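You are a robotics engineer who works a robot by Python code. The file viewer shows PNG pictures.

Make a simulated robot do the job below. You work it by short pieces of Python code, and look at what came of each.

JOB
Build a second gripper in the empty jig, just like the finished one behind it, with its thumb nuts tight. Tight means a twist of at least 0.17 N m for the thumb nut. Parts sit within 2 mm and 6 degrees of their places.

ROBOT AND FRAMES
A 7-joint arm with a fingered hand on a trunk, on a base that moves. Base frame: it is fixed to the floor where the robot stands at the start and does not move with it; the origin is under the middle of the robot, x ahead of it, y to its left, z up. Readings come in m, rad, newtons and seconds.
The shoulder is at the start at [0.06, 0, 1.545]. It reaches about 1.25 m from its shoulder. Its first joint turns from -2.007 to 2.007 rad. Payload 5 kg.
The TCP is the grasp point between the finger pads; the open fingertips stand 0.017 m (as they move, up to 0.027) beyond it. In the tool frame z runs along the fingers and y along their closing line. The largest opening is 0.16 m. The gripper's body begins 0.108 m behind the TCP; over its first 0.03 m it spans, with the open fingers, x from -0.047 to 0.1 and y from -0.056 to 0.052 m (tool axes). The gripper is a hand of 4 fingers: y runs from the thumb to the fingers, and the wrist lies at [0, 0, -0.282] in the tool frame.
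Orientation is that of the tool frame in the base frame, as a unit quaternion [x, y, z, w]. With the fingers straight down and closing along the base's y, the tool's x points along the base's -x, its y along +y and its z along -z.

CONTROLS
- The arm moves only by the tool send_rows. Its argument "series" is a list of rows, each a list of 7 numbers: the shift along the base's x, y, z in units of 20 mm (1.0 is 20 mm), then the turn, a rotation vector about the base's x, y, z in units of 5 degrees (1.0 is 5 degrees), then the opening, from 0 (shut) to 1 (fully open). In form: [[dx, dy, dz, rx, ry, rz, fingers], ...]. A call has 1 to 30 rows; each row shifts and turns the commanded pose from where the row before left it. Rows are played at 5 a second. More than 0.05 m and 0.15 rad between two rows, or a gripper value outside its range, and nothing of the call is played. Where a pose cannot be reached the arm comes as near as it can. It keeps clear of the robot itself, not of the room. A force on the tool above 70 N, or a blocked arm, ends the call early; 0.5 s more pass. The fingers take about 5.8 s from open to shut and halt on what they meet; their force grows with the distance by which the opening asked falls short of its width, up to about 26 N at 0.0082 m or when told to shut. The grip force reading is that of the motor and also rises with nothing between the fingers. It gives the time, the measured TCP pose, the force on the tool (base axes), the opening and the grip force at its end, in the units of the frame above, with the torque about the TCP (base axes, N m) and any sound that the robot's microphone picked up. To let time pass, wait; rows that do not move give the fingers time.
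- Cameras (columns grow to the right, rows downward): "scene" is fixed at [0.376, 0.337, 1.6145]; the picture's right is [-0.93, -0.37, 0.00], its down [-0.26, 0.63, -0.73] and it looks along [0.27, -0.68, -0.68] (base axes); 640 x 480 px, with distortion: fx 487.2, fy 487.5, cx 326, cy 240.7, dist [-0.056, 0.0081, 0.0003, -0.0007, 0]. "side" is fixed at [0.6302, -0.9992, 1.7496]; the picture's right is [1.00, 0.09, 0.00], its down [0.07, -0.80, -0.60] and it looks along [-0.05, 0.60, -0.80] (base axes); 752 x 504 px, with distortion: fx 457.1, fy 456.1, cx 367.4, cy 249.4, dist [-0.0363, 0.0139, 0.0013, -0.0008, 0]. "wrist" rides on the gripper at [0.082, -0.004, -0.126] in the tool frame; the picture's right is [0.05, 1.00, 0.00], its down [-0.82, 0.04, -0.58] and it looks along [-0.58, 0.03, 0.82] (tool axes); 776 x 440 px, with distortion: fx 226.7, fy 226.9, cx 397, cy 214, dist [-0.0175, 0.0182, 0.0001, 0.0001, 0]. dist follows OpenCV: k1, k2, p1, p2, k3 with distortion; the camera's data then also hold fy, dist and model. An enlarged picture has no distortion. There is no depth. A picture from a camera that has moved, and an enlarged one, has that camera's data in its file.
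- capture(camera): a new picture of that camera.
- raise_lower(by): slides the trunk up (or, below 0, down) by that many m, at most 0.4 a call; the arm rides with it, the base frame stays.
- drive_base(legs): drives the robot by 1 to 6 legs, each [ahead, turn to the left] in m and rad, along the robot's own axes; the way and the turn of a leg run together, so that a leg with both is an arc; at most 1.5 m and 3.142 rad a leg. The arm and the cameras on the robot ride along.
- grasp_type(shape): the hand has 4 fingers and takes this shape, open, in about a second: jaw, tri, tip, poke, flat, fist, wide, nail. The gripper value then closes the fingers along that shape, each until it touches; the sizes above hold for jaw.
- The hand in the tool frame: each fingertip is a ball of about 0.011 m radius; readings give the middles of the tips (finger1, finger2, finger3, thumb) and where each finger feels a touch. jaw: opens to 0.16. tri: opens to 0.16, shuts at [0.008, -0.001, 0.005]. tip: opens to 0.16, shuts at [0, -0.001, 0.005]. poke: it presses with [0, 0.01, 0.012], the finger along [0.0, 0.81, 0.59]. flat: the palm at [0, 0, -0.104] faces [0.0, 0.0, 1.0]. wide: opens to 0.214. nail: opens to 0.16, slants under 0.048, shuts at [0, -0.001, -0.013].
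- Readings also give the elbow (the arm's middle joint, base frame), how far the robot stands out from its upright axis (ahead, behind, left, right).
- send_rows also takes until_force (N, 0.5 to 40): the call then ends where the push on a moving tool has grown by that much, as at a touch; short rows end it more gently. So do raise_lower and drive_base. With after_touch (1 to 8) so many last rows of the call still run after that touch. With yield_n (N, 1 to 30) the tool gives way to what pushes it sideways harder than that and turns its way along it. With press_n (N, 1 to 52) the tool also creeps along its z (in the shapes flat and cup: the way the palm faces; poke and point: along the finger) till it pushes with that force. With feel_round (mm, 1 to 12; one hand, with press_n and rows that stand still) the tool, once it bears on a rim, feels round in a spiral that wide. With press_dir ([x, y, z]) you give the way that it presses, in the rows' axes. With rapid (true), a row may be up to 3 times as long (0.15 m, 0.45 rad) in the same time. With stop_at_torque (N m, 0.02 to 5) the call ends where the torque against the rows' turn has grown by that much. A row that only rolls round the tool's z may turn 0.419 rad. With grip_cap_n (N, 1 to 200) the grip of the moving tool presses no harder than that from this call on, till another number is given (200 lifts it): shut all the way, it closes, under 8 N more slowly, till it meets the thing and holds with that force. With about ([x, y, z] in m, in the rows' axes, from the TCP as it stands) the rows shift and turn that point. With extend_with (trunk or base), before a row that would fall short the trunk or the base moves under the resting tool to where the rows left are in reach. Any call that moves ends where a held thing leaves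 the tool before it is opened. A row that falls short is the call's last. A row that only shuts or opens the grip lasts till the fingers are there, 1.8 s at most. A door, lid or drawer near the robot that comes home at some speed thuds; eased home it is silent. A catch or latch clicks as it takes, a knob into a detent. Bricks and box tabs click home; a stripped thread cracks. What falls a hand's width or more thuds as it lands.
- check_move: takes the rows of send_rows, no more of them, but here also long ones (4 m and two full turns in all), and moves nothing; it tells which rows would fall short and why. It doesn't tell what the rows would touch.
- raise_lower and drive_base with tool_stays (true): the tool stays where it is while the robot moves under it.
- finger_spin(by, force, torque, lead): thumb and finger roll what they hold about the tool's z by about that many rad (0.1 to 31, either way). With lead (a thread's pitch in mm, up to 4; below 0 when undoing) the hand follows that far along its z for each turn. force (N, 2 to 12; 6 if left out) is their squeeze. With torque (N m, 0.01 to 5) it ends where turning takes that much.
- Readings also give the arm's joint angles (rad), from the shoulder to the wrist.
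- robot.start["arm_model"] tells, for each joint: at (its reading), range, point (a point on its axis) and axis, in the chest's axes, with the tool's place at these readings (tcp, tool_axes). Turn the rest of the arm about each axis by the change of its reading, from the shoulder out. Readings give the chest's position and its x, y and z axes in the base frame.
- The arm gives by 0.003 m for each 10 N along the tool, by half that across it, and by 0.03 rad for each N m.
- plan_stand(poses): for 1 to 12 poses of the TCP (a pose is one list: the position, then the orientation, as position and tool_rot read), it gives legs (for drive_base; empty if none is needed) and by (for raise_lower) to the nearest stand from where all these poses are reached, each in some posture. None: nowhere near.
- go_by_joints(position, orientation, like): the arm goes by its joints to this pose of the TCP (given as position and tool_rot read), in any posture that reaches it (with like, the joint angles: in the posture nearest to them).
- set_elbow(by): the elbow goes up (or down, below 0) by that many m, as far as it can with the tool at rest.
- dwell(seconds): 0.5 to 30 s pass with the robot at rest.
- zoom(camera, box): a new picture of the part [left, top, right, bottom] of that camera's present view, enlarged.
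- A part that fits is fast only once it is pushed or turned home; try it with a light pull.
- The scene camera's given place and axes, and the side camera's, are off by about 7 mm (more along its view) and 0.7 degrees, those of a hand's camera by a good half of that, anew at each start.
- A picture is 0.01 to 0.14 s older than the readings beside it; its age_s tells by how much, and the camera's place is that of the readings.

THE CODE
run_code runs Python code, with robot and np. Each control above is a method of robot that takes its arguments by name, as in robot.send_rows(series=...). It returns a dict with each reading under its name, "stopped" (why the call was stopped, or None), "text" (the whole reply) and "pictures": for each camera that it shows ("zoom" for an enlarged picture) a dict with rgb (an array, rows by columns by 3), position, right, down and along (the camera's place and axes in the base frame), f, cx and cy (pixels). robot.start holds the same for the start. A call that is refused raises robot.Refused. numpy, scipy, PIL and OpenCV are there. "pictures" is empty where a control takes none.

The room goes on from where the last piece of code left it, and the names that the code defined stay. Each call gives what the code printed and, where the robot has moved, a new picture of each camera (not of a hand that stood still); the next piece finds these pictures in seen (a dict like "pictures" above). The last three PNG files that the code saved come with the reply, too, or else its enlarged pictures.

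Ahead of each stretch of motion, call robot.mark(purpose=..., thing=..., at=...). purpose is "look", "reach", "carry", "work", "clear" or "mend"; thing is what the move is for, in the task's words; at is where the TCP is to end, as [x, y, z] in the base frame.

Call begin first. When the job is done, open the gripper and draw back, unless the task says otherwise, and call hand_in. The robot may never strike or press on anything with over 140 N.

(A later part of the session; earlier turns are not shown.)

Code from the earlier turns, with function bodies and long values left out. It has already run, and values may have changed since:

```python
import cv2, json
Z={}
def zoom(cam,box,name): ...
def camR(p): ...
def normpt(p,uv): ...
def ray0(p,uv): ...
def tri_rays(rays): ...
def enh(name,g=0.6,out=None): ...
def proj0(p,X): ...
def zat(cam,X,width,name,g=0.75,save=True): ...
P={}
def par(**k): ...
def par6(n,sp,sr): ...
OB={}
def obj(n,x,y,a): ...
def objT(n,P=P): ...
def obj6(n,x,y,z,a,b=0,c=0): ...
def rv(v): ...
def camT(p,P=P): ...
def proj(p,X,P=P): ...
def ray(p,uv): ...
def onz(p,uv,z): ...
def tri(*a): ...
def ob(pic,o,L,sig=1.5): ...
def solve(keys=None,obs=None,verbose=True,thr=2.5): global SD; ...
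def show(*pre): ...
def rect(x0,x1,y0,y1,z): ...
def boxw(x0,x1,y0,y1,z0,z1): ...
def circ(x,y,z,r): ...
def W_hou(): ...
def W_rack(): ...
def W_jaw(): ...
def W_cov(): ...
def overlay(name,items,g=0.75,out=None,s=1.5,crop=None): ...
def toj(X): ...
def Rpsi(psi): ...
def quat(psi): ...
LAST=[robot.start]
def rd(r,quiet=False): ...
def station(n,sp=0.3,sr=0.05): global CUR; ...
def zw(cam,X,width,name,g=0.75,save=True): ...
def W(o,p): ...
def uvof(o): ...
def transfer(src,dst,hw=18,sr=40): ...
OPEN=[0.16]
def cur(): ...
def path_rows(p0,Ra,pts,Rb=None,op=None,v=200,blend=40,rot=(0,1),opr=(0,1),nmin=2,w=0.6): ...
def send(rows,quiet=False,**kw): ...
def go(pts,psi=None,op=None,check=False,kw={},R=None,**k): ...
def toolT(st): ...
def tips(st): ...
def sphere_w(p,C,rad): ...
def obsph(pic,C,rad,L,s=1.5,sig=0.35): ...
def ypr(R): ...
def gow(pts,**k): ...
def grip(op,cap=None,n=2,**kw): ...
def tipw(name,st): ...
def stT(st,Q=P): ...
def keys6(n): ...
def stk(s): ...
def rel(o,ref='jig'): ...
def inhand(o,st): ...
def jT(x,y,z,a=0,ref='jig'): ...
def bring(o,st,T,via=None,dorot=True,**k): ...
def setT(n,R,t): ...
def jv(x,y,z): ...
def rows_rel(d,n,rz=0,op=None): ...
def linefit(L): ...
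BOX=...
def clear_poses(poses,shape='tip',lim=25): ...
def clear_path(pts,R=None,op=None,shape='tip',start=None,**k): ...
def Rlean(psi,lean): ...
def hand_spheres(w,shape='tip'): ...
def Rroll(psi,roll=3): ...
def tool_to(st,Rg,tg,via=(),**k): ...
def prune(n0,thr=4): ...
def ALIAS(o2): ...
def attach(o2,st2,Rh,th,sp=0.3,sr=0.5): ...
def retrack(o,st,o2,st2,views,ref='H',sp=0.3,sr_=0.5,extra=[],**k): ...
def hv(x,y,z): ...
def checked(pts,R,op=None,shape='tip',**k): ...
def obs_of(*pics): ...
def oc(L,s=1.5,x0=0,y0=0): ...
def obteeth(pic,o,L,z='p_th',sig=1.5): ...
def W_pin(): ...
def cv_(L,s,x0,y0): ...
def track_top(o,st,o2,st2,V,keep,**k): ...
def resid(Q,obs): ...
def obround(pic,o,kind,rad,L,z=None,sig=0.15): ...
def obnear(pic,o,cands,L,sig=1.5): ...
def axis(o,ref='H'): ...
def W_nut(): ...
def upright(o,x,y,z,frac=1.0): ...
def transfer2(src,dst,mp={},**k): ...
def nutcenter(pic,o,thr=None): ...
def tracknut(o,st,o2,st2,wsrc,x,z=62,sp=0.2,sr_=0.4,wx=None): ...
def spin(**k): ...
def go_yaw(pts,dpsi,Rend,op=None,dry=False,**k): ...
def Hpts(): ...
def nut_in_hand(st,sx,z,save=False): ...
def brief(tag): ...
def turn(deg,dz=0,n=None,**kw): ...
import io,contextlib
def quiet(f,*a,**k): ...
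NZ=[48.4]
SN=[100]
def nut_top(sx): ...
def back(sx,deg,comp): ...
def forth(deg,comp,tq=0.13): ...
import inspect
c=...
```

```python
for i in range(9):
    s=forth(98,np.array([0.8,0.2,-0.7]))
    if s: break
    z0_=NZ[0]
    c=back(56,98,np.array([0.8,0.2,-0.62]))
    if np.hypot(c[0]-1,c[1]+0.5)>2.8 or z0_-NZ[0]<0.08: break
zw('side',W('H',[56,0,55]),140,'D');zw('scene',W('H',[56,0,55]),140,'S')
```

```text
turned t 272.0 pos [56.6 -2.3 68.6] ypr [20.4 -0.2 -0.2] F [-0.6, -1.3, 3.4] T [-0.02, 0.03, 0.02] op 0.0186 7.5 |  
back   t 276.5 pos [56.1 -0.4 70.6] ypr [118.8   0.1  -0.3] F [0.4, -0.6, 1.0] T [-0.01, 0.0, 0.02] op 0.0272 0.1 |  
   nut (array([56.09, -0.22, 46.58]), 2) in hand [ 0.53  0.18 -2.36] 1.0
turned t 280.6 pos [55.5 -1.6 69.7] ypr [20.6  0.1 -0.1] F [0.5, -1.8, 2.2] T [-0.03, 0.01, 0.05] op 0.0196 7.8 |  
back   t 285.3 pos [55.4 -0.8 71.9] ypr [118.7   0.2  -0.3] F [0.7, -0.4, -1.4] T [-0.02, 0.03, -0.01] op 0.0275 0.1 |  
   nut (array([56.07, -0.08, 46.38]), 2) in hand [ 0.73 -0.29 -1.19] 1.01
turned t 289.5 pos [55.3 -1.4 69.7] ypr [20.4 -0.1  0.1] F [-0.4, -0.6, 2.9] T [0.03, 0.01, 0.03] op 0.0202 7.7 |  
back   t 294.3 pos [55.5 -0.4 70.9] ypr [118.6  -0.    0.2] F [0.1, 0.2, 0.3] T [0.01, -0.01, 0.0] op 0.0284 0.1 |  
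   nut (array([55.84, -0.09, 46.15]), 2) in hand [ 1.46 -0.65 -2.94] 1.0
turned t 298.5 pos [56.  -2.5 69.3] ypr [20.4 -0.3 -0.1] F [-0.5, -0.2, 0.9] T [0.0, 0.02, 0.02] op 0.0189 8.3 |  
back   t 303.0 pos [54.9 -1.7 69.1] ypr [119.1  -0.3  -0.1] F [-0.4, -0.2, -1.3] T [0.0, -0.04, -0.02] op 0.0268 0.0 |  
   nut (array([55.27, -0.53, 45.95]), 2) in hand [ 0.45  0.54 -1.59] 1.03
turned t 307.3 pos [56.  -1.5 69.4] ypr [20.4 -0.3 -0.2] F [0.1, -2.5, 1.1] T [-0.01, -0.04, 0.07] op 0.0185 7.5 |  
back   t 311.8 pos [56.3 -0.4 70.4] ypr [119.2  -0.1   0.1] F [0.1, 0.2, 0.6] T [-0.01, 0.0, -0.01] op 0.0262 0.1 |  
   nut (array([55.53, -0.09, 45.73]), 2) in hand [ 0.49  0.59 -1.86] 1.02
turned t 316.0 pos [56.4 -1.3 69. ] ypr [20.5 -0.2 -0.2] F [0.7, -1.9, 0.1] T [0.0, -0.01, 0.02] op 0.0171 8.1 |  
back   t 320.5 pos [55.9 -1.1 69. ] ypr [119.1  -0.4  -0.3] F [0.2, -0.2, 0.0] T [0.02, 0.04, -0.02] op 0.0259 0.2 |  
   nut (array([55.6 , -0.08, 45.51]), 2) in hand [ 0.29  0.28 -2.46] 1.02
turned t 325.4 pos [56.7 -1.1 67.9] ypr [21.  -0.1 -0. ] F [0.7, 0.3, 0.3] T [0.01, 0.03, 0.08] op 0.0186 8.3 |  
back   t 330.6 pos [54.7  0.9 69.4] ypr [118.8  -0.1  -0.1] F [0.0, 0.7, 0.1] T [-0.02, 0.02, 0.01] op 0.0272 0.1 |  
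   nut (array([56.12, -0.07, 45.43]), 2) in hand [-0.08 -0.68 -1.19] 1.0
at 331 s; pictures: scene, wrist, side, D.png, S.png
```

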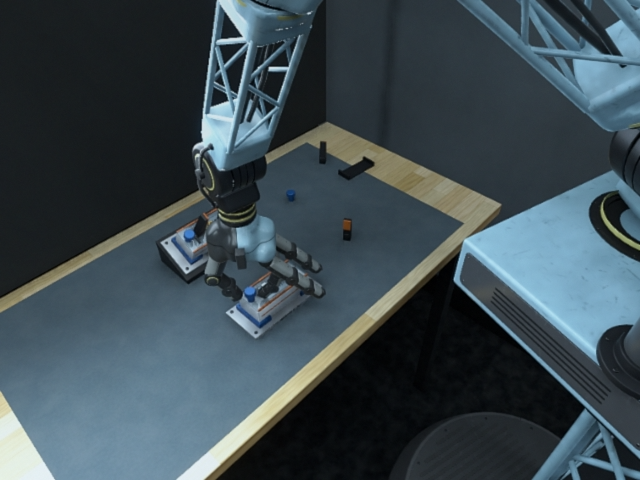

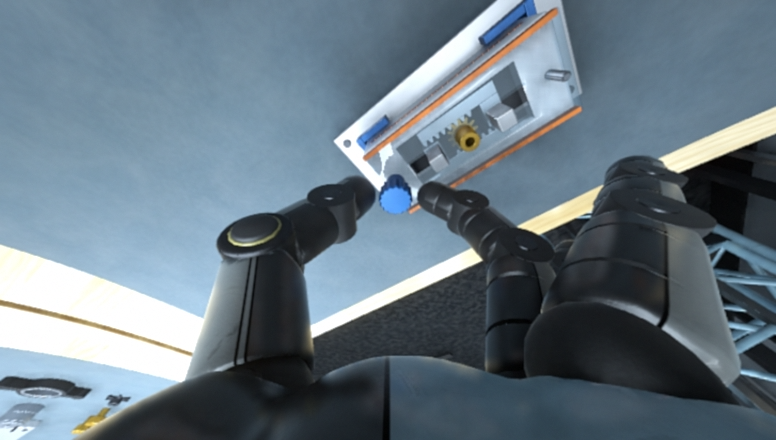

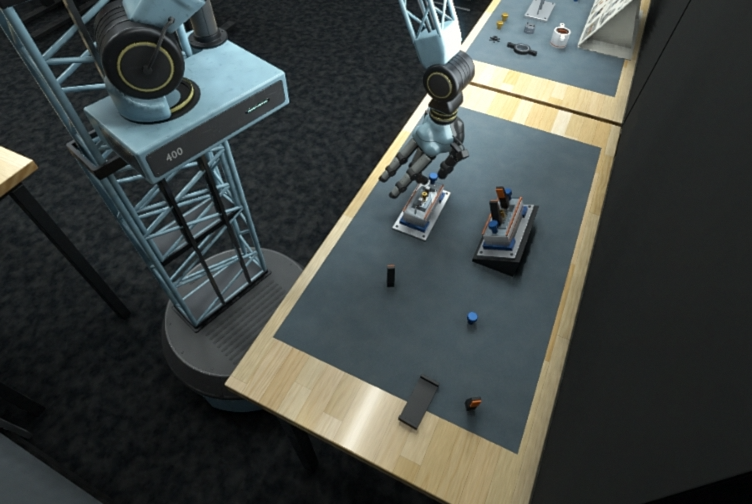

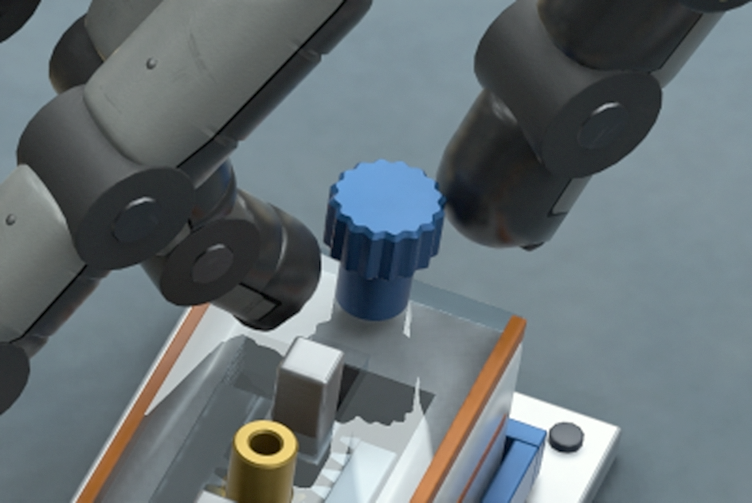

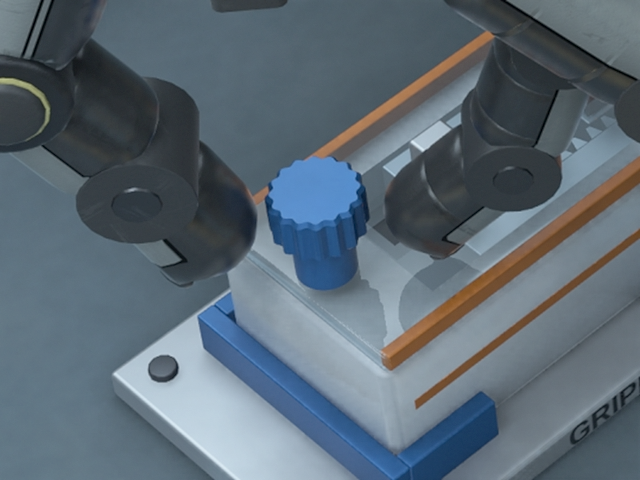

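```python
print([ (k,round(v,2)) for k,v in P.items() if k.startswith(('n_','c_','h_'))])
print(sorted(set(k.rsplit('_',1)[0] for k in P if k.endswith('_x'))))
zw('side',W('H',[56,0,52]),60,'D');zw('scene',W('H',[56,0,52]),60,'S');zw('wrist',W('H',[56,0,52]),70,'Wr')
```

```text
[('h_st', 56.01), ('h_sz', 57.01), ('h_pz', 45.61), ('h_px', 41.81), ('h_py', 18.89), ('h_z', 40.01), ('h_fz', 29.89), ('c_l', 64.01), ('c_wi', 26.08), ('c_wo', 28.95), ('c_z0', 14.3), ('c_z1', 18.42), ('n_h', 25.47), ('n_rt', 10.0), ('n_rs', 6.95), ('n_rb', 6.83), ('n_rh', 10.95)]
['CV', 'H', 'Ht', 'Nn', 'PN', 'R1', 'R2', 'c35', 'c36', 'cov', 'fin', 'h5', 'h6', 'h7', 'hou', 'jA', 'jB', 'jig', 'm1', 'm2', 'n41', 'nA', 'nB', 'p29', 'pin', 'r12', 'r13', 'r14', 'r17', 'r18', 'r23', 'rA', 'rA2', 'rA3', 'rB']
at 331 s; pictures: D.png, S.png, Wr.png
```

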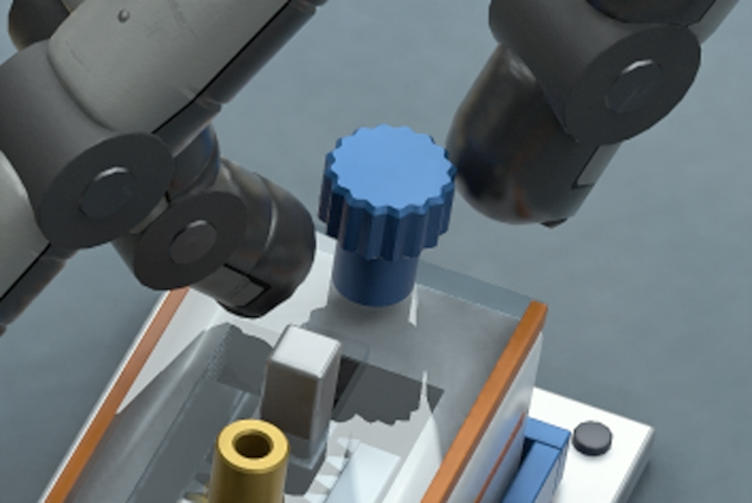

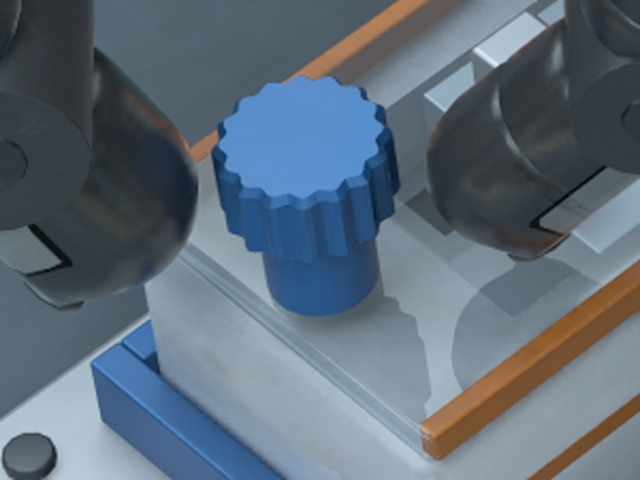

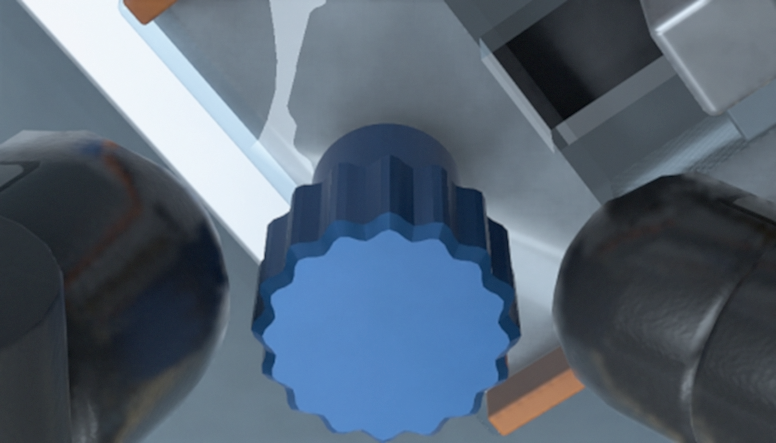

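```python
print(OB['fin'], objT('fin')); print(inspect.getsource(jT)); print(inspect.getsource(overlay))
for sx in (56,-56):
    zw('side',W('fin',[sx,0,60]),90,f'F{sx}',save=False)
    overlay(f'F{sx}',[('fin',W_hou())],1.0,1)
```

```text
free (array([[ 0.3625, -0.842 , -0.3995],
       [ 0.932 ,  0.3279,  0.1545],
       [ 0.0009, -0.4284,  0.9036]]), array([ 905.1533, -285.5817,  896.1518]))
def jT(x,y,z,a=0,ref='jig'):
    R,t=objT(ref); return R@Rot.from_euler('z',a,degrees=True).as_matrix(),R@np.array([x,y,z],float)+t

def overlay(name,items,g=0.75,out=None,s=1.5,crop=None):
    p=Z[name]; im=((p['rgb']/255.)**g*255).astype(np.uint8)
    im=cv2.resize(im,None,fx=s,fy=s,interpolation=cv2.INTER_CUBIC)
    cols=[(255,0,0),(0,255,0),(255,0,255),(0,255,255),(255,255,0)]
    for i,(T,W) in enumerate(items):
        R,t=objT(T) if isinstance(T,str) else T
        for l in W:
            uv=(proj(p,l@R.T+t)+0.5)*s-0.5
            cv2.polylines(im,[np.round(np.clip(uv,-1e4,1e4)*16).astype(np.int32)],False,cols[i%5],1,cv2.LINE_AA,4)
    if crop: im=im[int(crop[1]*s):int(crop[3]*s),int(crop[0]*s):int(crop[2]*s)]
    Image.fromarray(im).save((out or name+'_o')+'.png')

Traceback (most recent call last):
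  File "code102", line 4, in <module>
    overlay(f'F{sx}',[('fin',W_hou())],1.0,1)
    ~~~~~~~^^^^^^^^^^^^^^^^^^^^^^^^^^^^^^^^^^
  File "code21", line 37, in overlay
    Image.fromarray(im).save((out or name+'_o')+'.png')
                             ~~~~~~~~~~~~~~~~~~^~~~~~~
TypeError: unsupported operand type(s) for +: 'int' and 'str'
at 331 s; pictures: 536_zoom.png
```

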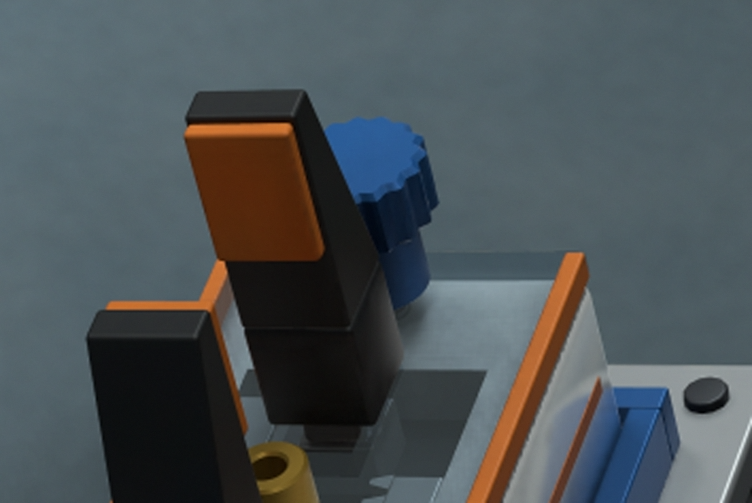

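```python
print(rel('H','jig'))
zw('side',W('fin',[-56,0,60]),90,'Fa',save=False)
overlay('Fa',[(jT(0,0,8,0,'fin'),W_hou()),(jT(-56,0,8+45.4,0,'fin'),W_nut())],g=0.8,s=1.5)
zw('side',W('H',[56,0,52]),90,'Fb',save=False)
overlay('Fb',[('H',W_hou()),(jT(56,0,45.4,0,'H'),W_nut())],g=0.8,s=1.5)
zw('scene',W('fin',[56,0,60]),70,'Fc',save=False)
overlay('Fc',[(jT(0,0,8,0,'fin'),W_hou()),(jT(56,0,8+45.4,0,'fin'),W_nut())],g=0.8,s=1.5)
```

```text
(array([0.46, 0.54, 8.  ]), array([0.19, 0.  , 0.  ]))
at 331 s; pictures: Fa_o.png, Fb_o.png, Fc_o.png
```

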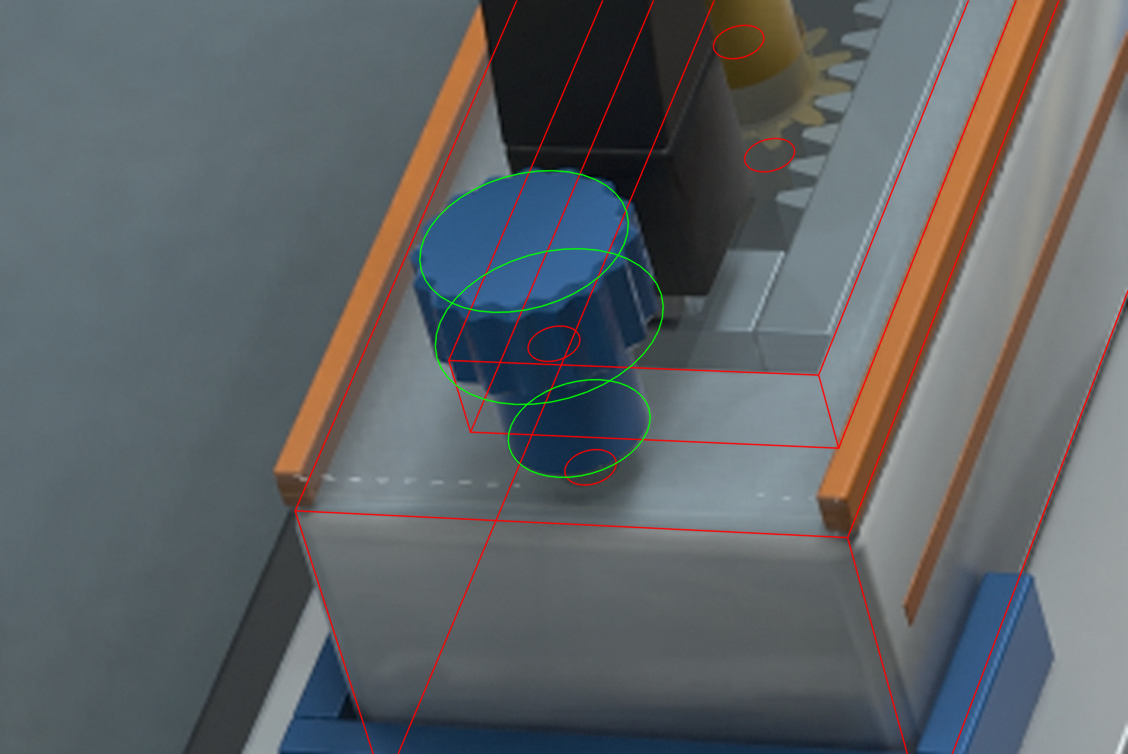

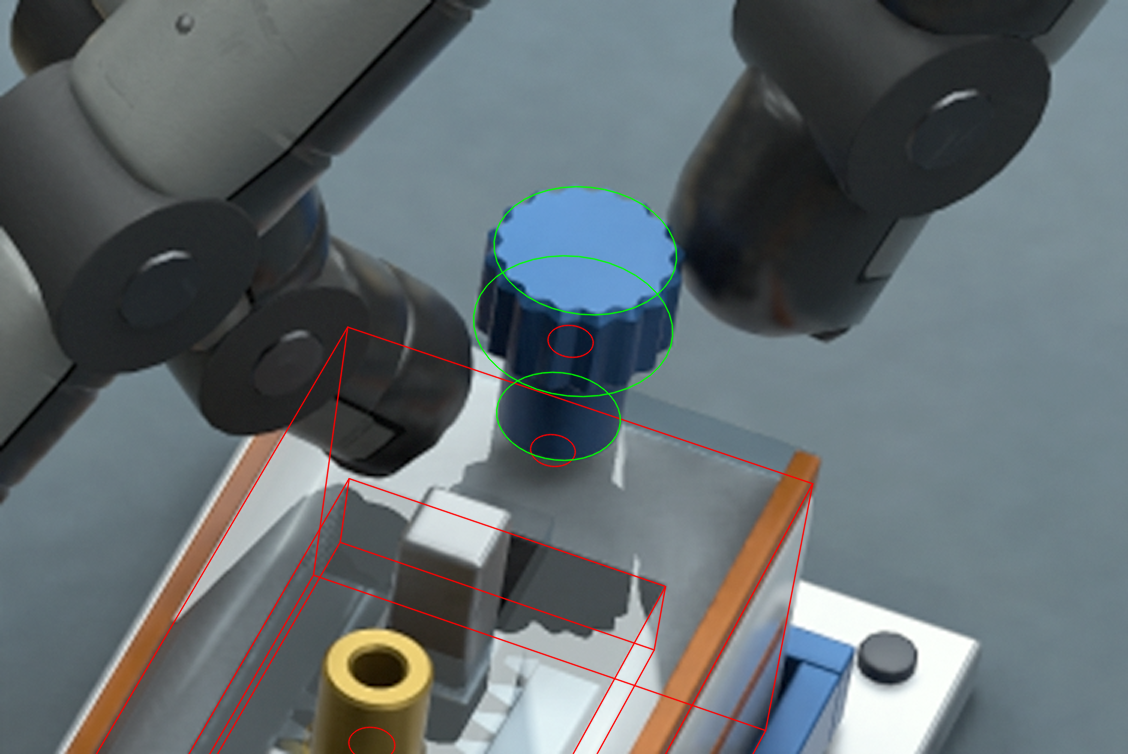

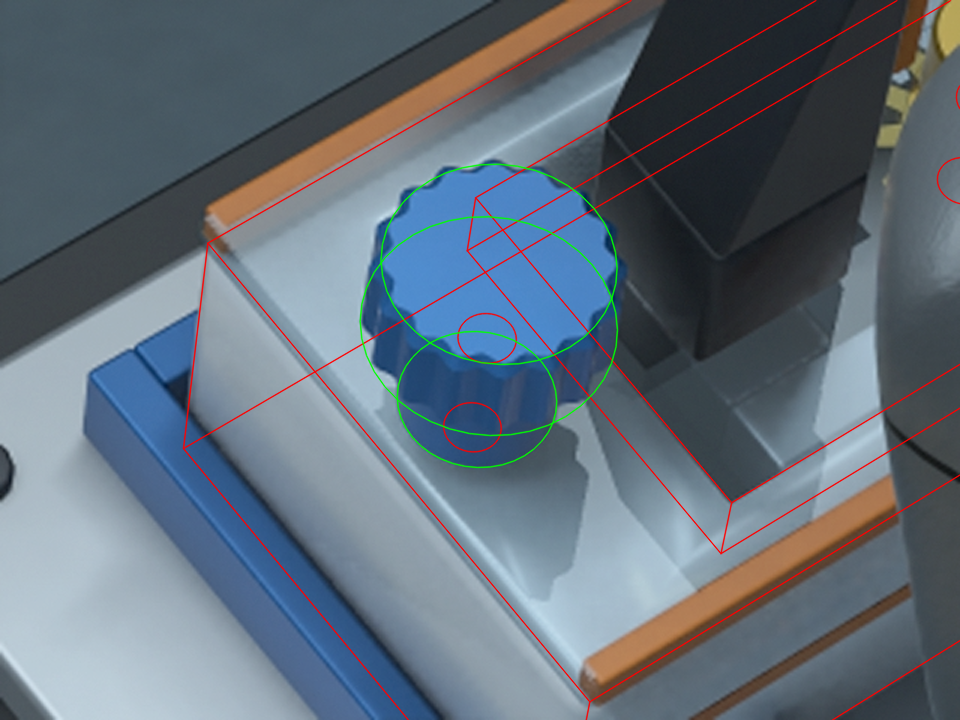

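```python
def torq(n=12):
    L=[];F=[]
    for i in range(n):
        r=robot.capture(camera='scene')
        if 'wrist_torque' not in r: print(r.keys());return
        L.append(r['wrist_torque']);F.append(r['wrist_force'])
    L=np.array(L);print('torque mean',L.mean(0).round(3),'sd',L.std(0).round(3),'F',np.mean(F,0).round(2),'t',r['time']);return L.mean(0)
T0=torq()
```

```text
dict_keys(['stopped', 'text', 'taken', 'pictures'])
at 331 s; pictures: none, as the robot has not moved
```

```python
grip(0.006,cap=22,n=2,quiet=True);brief('gripped')
assert not LAST[0]['stopped']
r=send(rows_rel([0.3,0,-0.1],20,rz=-45),quiet=True,until_force=12,stop_at_torque=0.21);brief('tight');print(r['text'])
zw('side',W('H',[56,0,52]),90,'D');zw('scene',W('H',[56,0,52]),90,'S');zw('wrist',W('H',[56,0,60]),70,'Wr')
```

```text
gripped t 332.2 pos [56.5 -0.9 69.4] ypr [118.9   0.    0. ] F [0.54, 0.41, 0.15] T [0.03, 0.0, 0.04] op 0.0179 21.8 |  
tight t 338.5 pos [56.7 -0.3 68.9] ypr [74.5 -0.1  0.1] F [2.8, 2.0, -0.7] T [-0.03, -0.02, 0.2] op 0.0179 22.1 |  
time: 338.5
position: [0.7255, -0.1542, 0.9368]
tool_rot: [-0.605, 0.796, 0.001, 0.0]
wrist_force: [2.8, 2.0, -0.7]
wrist_torque: [-0.03, -0.02, 0.2]
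opening: 0.0179
finger_force: 22.1
shape: tip
fingertips: [[0.0302, 0.0947, 0.0055], [-0.0003, 0.0177, 0.0069], [-0.0301, 0.1034, 0.0022], [-0.0002, -0.0214, 0.0042]]
touch: [-, [-0.0002, 0.0101, 0.0057], -, [0.0011, -0.0111, 0.0041]]
joint angles: [-1.337, 0.899, -0.641, 2.004, -2.14, -0.593, -0.391]
elbow: [0.4856, -0.0116, 1.5903]
joints allow a turn about the tool's z of: [3.491, -3.142]
trunk travel left (down, up): [-0.66, 0.33]
robot x, y, heading: [0.1029, -0.2191, -0.651]
stands out: [0.533, 0.31, 0.507, 0.35]
chest position: [0.1015, -0.2197, 1.3048]
chest axes: [[0.7952, -0.6064, -0.0001], [0.6064, 0.7952, -0.0006], [0.0004, 0.0004, 1.0]]
at 338 s; pictures: scene, wrist, side, D.png, S.png, Wr.png
```

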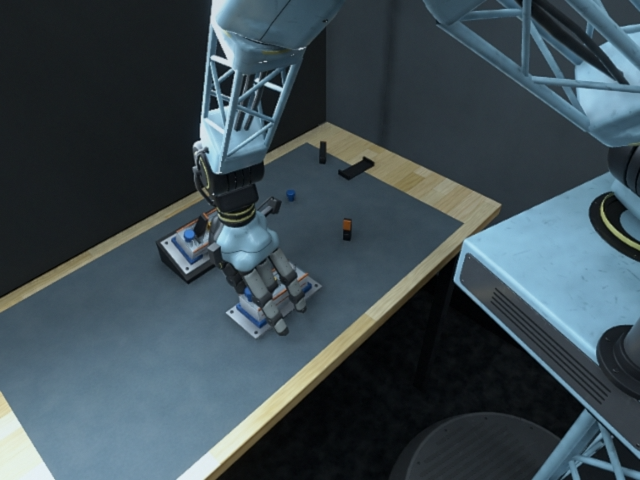

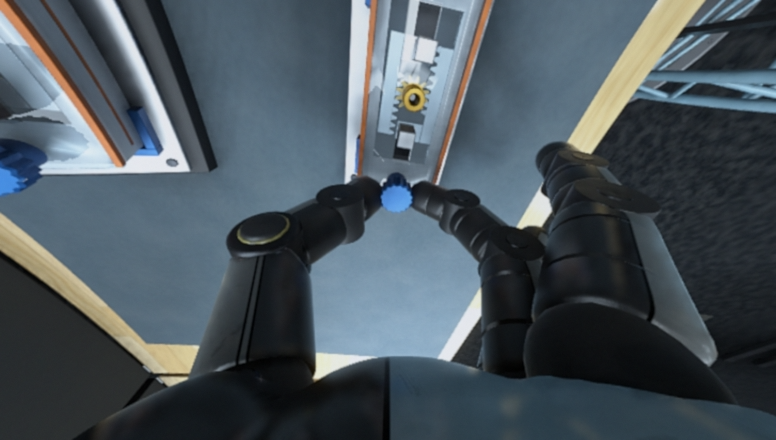

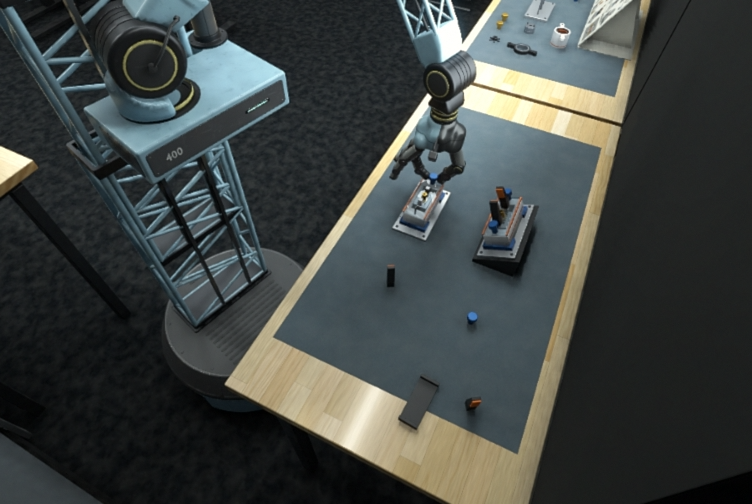

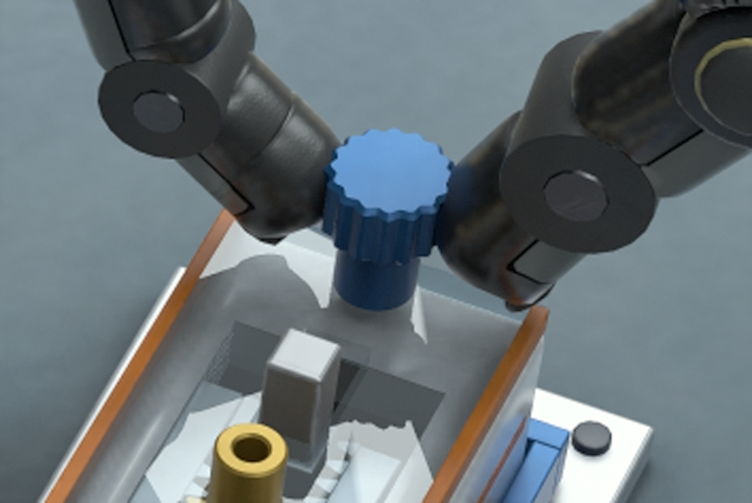

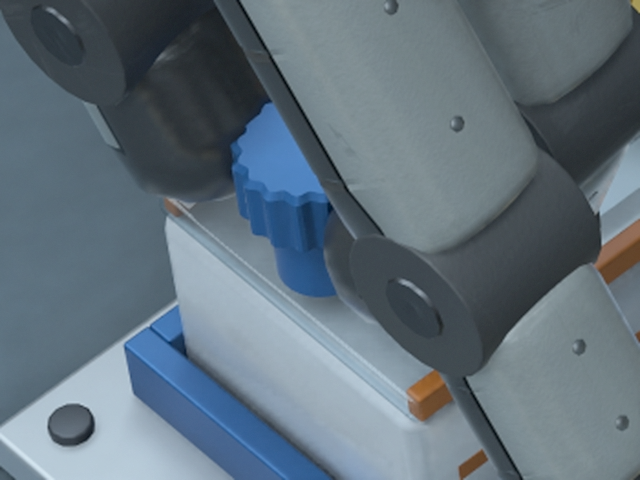

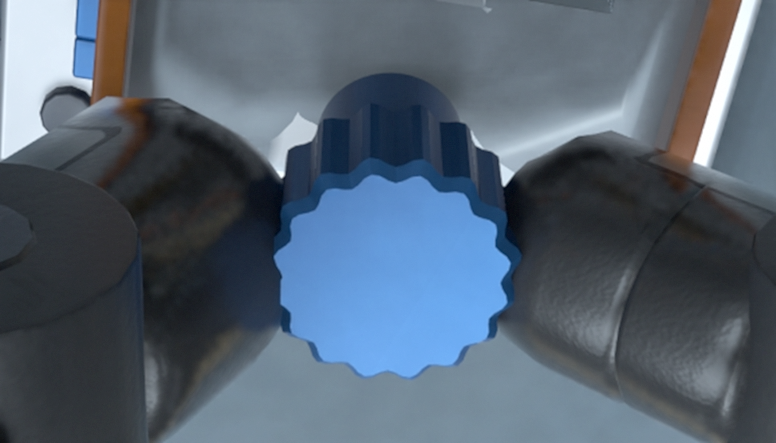

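```python
def flute_phase(name,sx,z):
    "turn of the nut's 16 flutes, from the outline of its top face"
    setT('Nn',*jT(sx,0,z,0,'H'));c,a=quiet(nutcenter,name,'Nn');p=Z[name]
    X=onz(name,c,W('Nn',[0,0,P['n_h']])[2]);th=np.radians(np.arange(0,360,1.0))
    im=p['rgb'].astype(np.float32).mean(2);v=0
    for rr in(9.3,9.6,9.9):
        uv=proj(p,X+rr*np.c_[np.cos(th),np.sin(th),0*th]).astype(np.float32);v=v+cv2.remap(im,uv[:,0][None],uv[:,1][None],cv2.INTER_LINEAR)[0]
    f=np.fft.rfft(v);k=8+np.argmax(abs(f[8:30]));return k,round(float(-np.degrees(np.angle(f[k]))/k%(360/k)),1)
print(flute_phase('D',56,45.3),nut_top(56))
r=send(rows_rel([0,0,0],10,rz=-18),quiet=True,until_force=12,stop_at_torque=0.07);brief('tight')
zw('side',W('H',[56,0,52]),90,'D');print(flute_phase('D',56,45.3),nut_top(56))
zw('wrist',W('H',[56,0,60]),70,'Wr')
```

```text
(np.int64(16), 19.7) (array([56.05, -0.2 , 44.8 ]), 1)
tight t 340.8 pos [58.9 -1.1 69.1] ypr [56.3 -0.2  0.1] F [5.8, 6.1, 0.4] T [0.03, -0.01, 0.24] op 0.0179 21.9 |  
(np.int64(16), 15.6) (array([55.91,  0.35, 45.22]), 1)
at 341 s; pictures: scene, wrist, side, D.png, Wr.png
```

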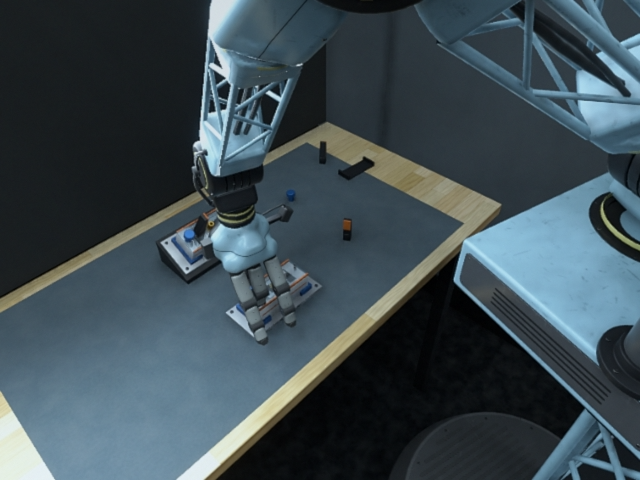

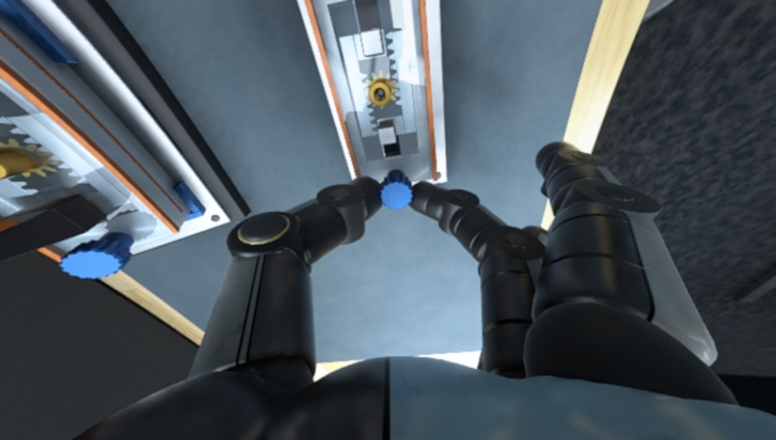

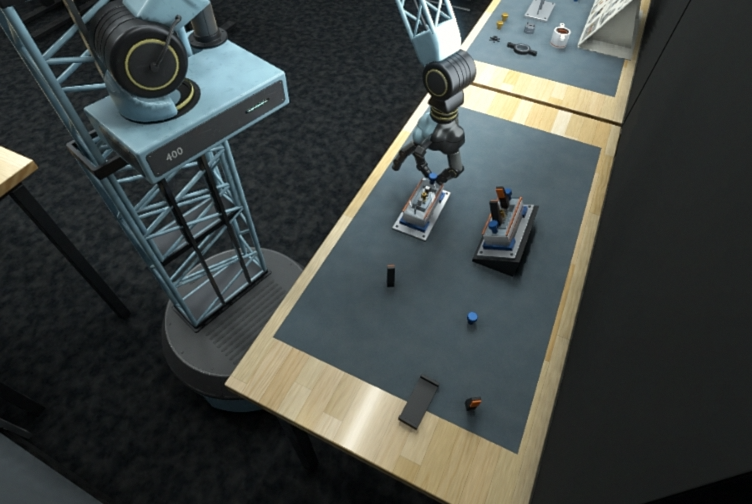

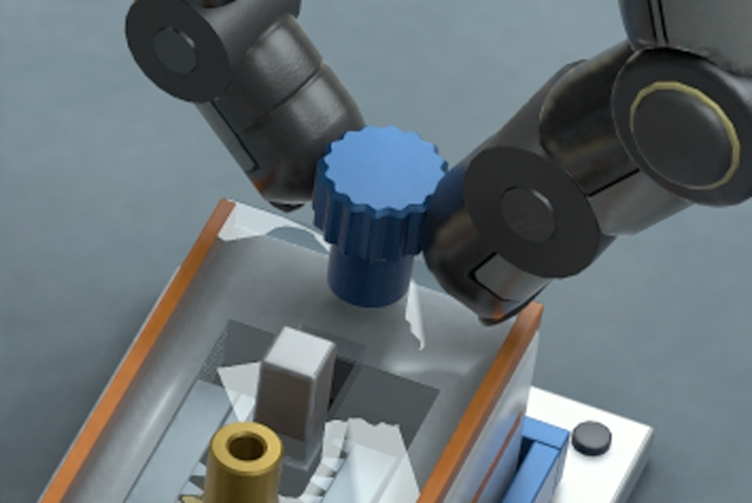

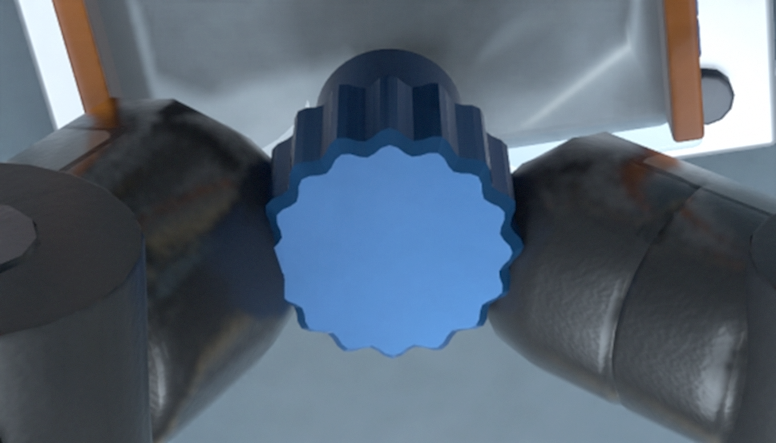

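```python
r=robot.dwell(seconds=0.5);LAST[0]=r;brief('rest')
print(BOX.keys(), objT('nA'))
```

```text
rest t 341.3 pos [59.1 -0.9 69.2] ypr [56.3 -0.2  0.1] F [4.81, 5.72, 0.21] T [0.03, -0.01, 0.21] op 0.0179 22.3 |  
dict_keys(['wall', 'table', 'finplate', 'finbody', 'finnuts', 'finjaws', 'wedge', 'housing', 'stud1', 'stud2', 'jA', 'jB', 'nA', 'cov', 'post1', 'post2']) (array([[ 1.,  0.,  0.],
       [-0.,  1.,  0.],
       [ 0.,  0.,  1.]]), array([ 814.1466, -517.8921,  859.8642]))
at 341 s; pictures: scene, wrist, side
```

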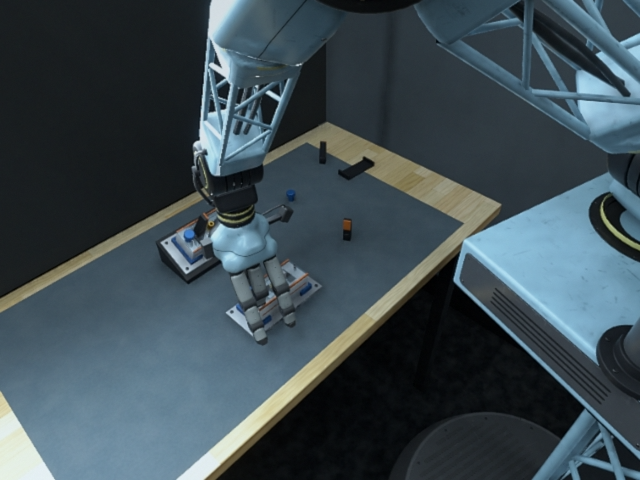

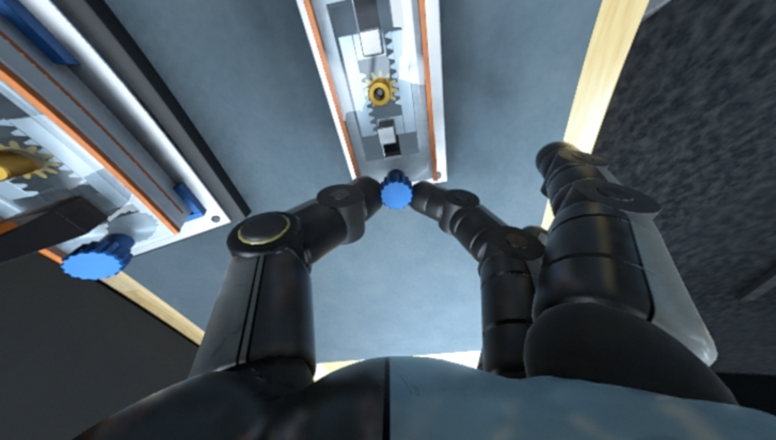

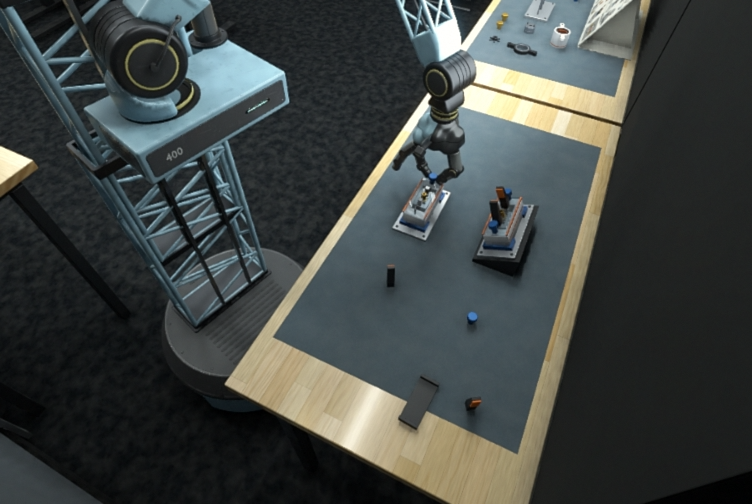

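```python
r=send([[0,0,0,0,0,0,0.0]]+rows_rel([0,0,0],8,rz=-14,op=0.0),quiet=True,until_force=10,stop_at_torque=0.09,grip_cap_n=27);brief('tight');print(r['touch'],r['fingertips'])
zw('side',W('H',[56,0,52]),90,'D');print(flute_phase('D',56,45.3),nut_top(56))
zw('wrist',W('H',[56,0,60]),70,'Wr')
```

```text
tight t 343.5 pos [59.9 -1.2 71.3] ypr [42.3 -0.3  0. ] F [9.1, 8.4, 2.9] T [0.01, -0.03, 0.26] op 0.0168 26.2 |  
[None, [0.0016, 0.0101, 0.0051], None, [0.0028, -0.0107, 0.0041]] [[0.0302, 0.0947, 0.0055], [0.0003, 0.017, 0.0057], [-0.0301, 0.1034, 0.0022], [-0.0004, -0.0191, 0.003]]
(np.int64(16), 12.6) (array([55.81,  0.72, 46.12]), 1)
at 344 s; pictures: scene, wrist, side, D.png, Wr.png
```

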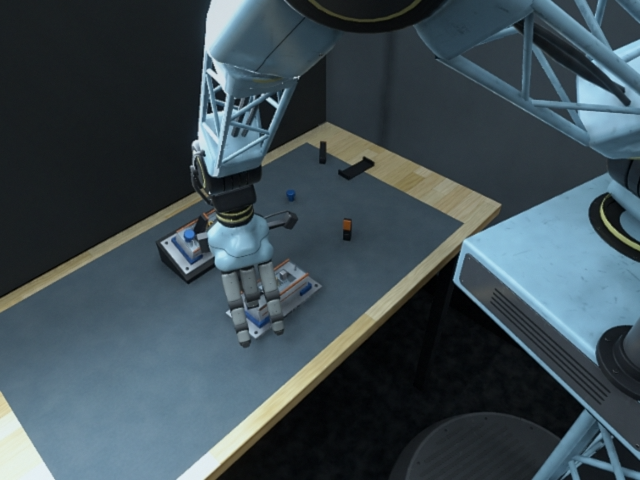

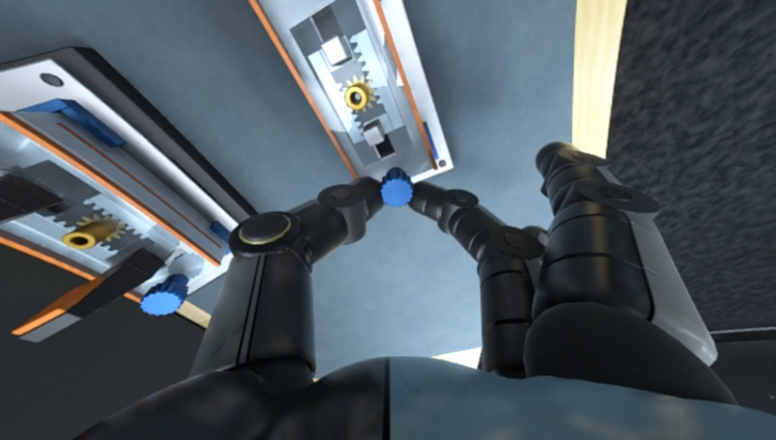

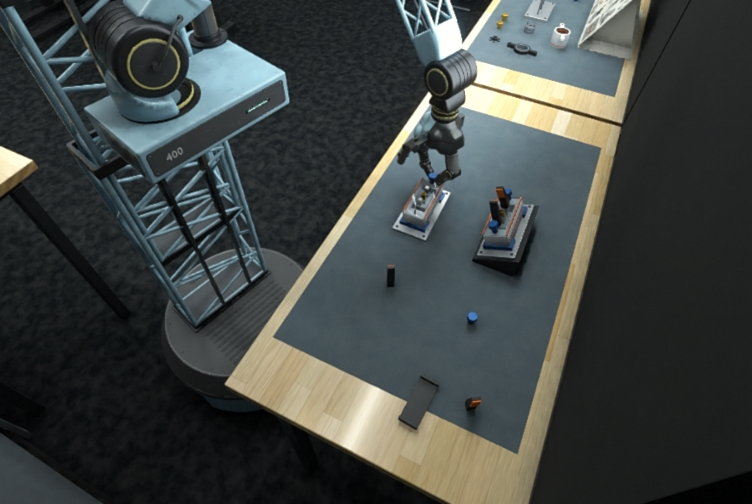

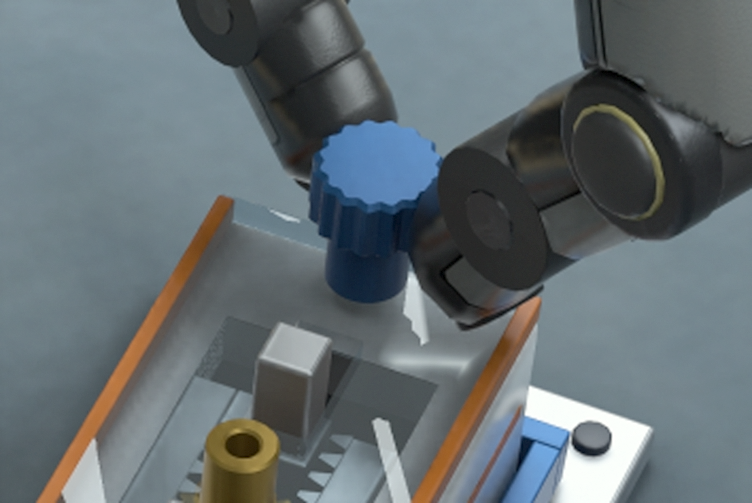

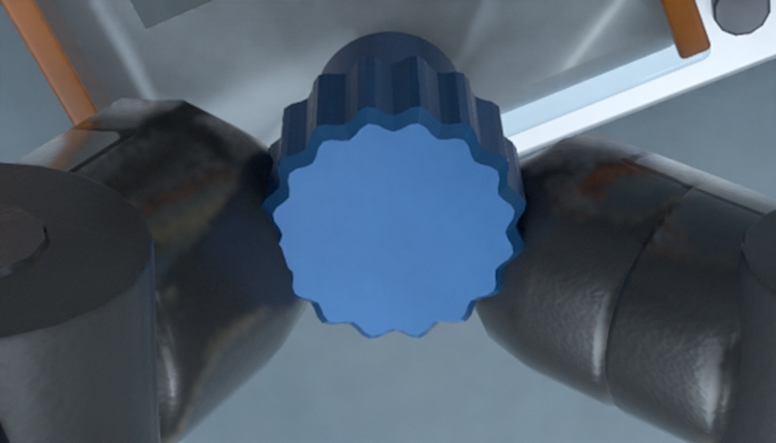

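```python
robot.mark(purpose='clear',thing='thumb nut',at=list(map(float,W('H',[56,0,115])/1000)))
grip(0.032,cap=8,n=1,quiet=True);brief('open')
PSI=110;Rg=Rroll(PSI,3.6);tg=W('nA',[0,0,20])-Rg@np.array([0,-1.0,5.3])
hov=tg+[0,0,32]
pts=[W('H',[57,0,120]),W('H',[-90,-30,150]),hov+[0,0,45],hov]
clear_path(pts,Rg,0.038,'tip')
```

```text
open t 346.5 pos [62.1 -1.1 70.2] ypr [42.6 -0.3  0. ] F [1.38, 0.77, -0.3] T [0.02, -0.01, 0.01] op 0.0317 0.1 |  
{'housing': (13.2, 'thumb'), 'stud2': (12.3, 'thumb'), 'nA': (18.2, 'thumb'), 'post2': (19.4, 'thumb')}
at 347 s; pictures: scene, wrist, side
```

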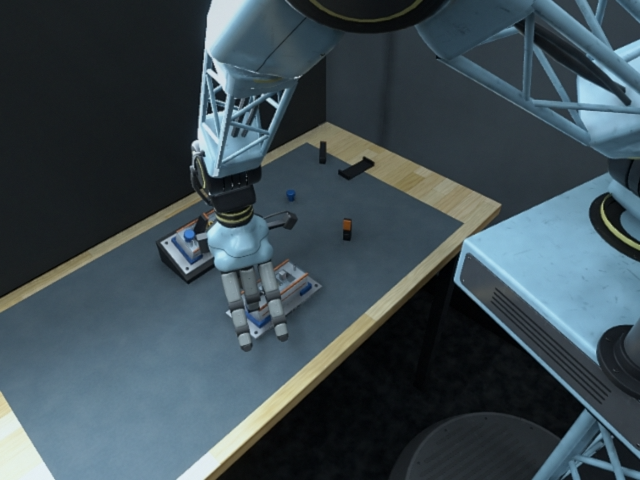

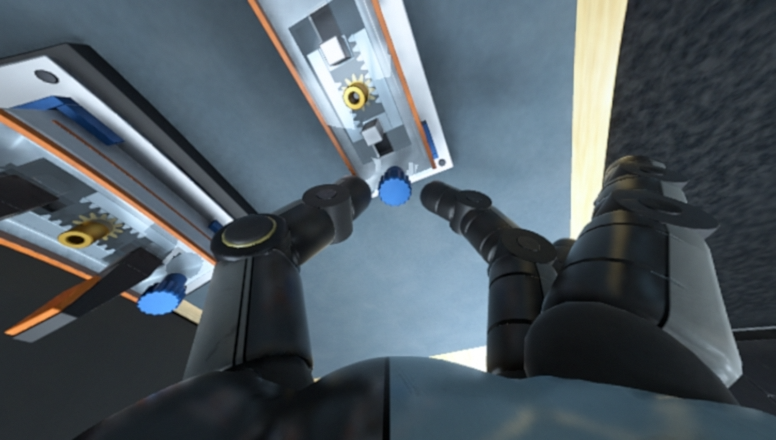

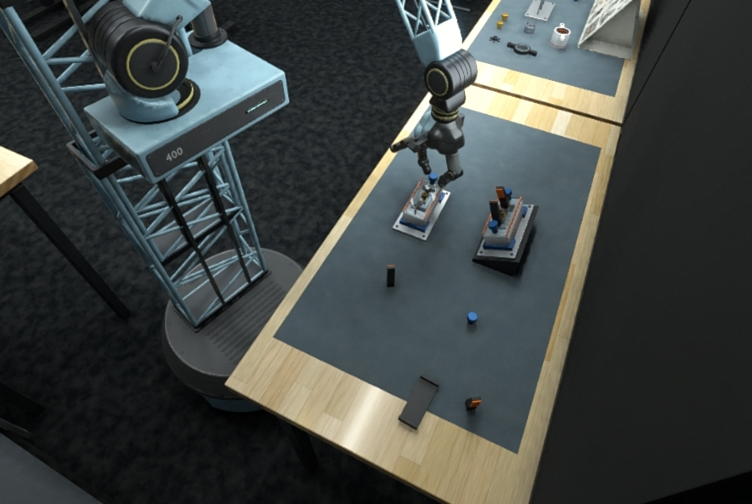

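```python
pts=[W('H',[62,-1,122]),W('H',[-90,-30,150]),hov+[0,0,45],hov]
robot.mark(purpose='reach',thing='thumb nut',at=list(map(float,tg/1000)))
checked(pts,Rg,0.038,rot=(0.08,0.85),opr=(0.1,0.6),blend=30)
station('s120',1.2,0.15)
zw('wrist',W('nA',[0,0,15]),110,'Wa',save=False);zw('side',W('nA',[0,0,30]),100,'Da',save=False);zw('scene',W('nA',[0,0,30]),100,'Sa',save=False)
for n in('Wa','Da','Sa'): overlay(n,[('nA',W_nut()),tipw(n,'s120')],g=0.7,s=1.3)
```

```text
{'housing': (13.2, 'thumb'), 'stud2': (12.3, 'thumb'), 'nA': (18.2, 'thumb'), 'post2': (19.4, 'thumb')}
t 350.3 pos [ 810.6 -523.9  916. ] ypr [109.48   0.18   3.24] F [0.3, -0.5, -0.1] T [-0.01, -0.01, 0.01] open 0.0358 ff 0.1 stop None
    fingertips: [[0.03, 0.1236, -0.0155], [-0.0003, 0.0295, 0.007], [-0.0306, 0.1214, -0.0124], [-0.0005, -0.0313, 0.0032]] | joint angles: [-0.679, 1.058, -0.585, 1.6, -2.428, -0.75, -1.213] | joints allow a turn about the tool's z of: [4.538, -2.094]
    err [-2.92 -5.78 -1.22]
at 350 s; pictures: scene, wrist, side, Wa_o.png, Da_o.png, Sa_o.png
```

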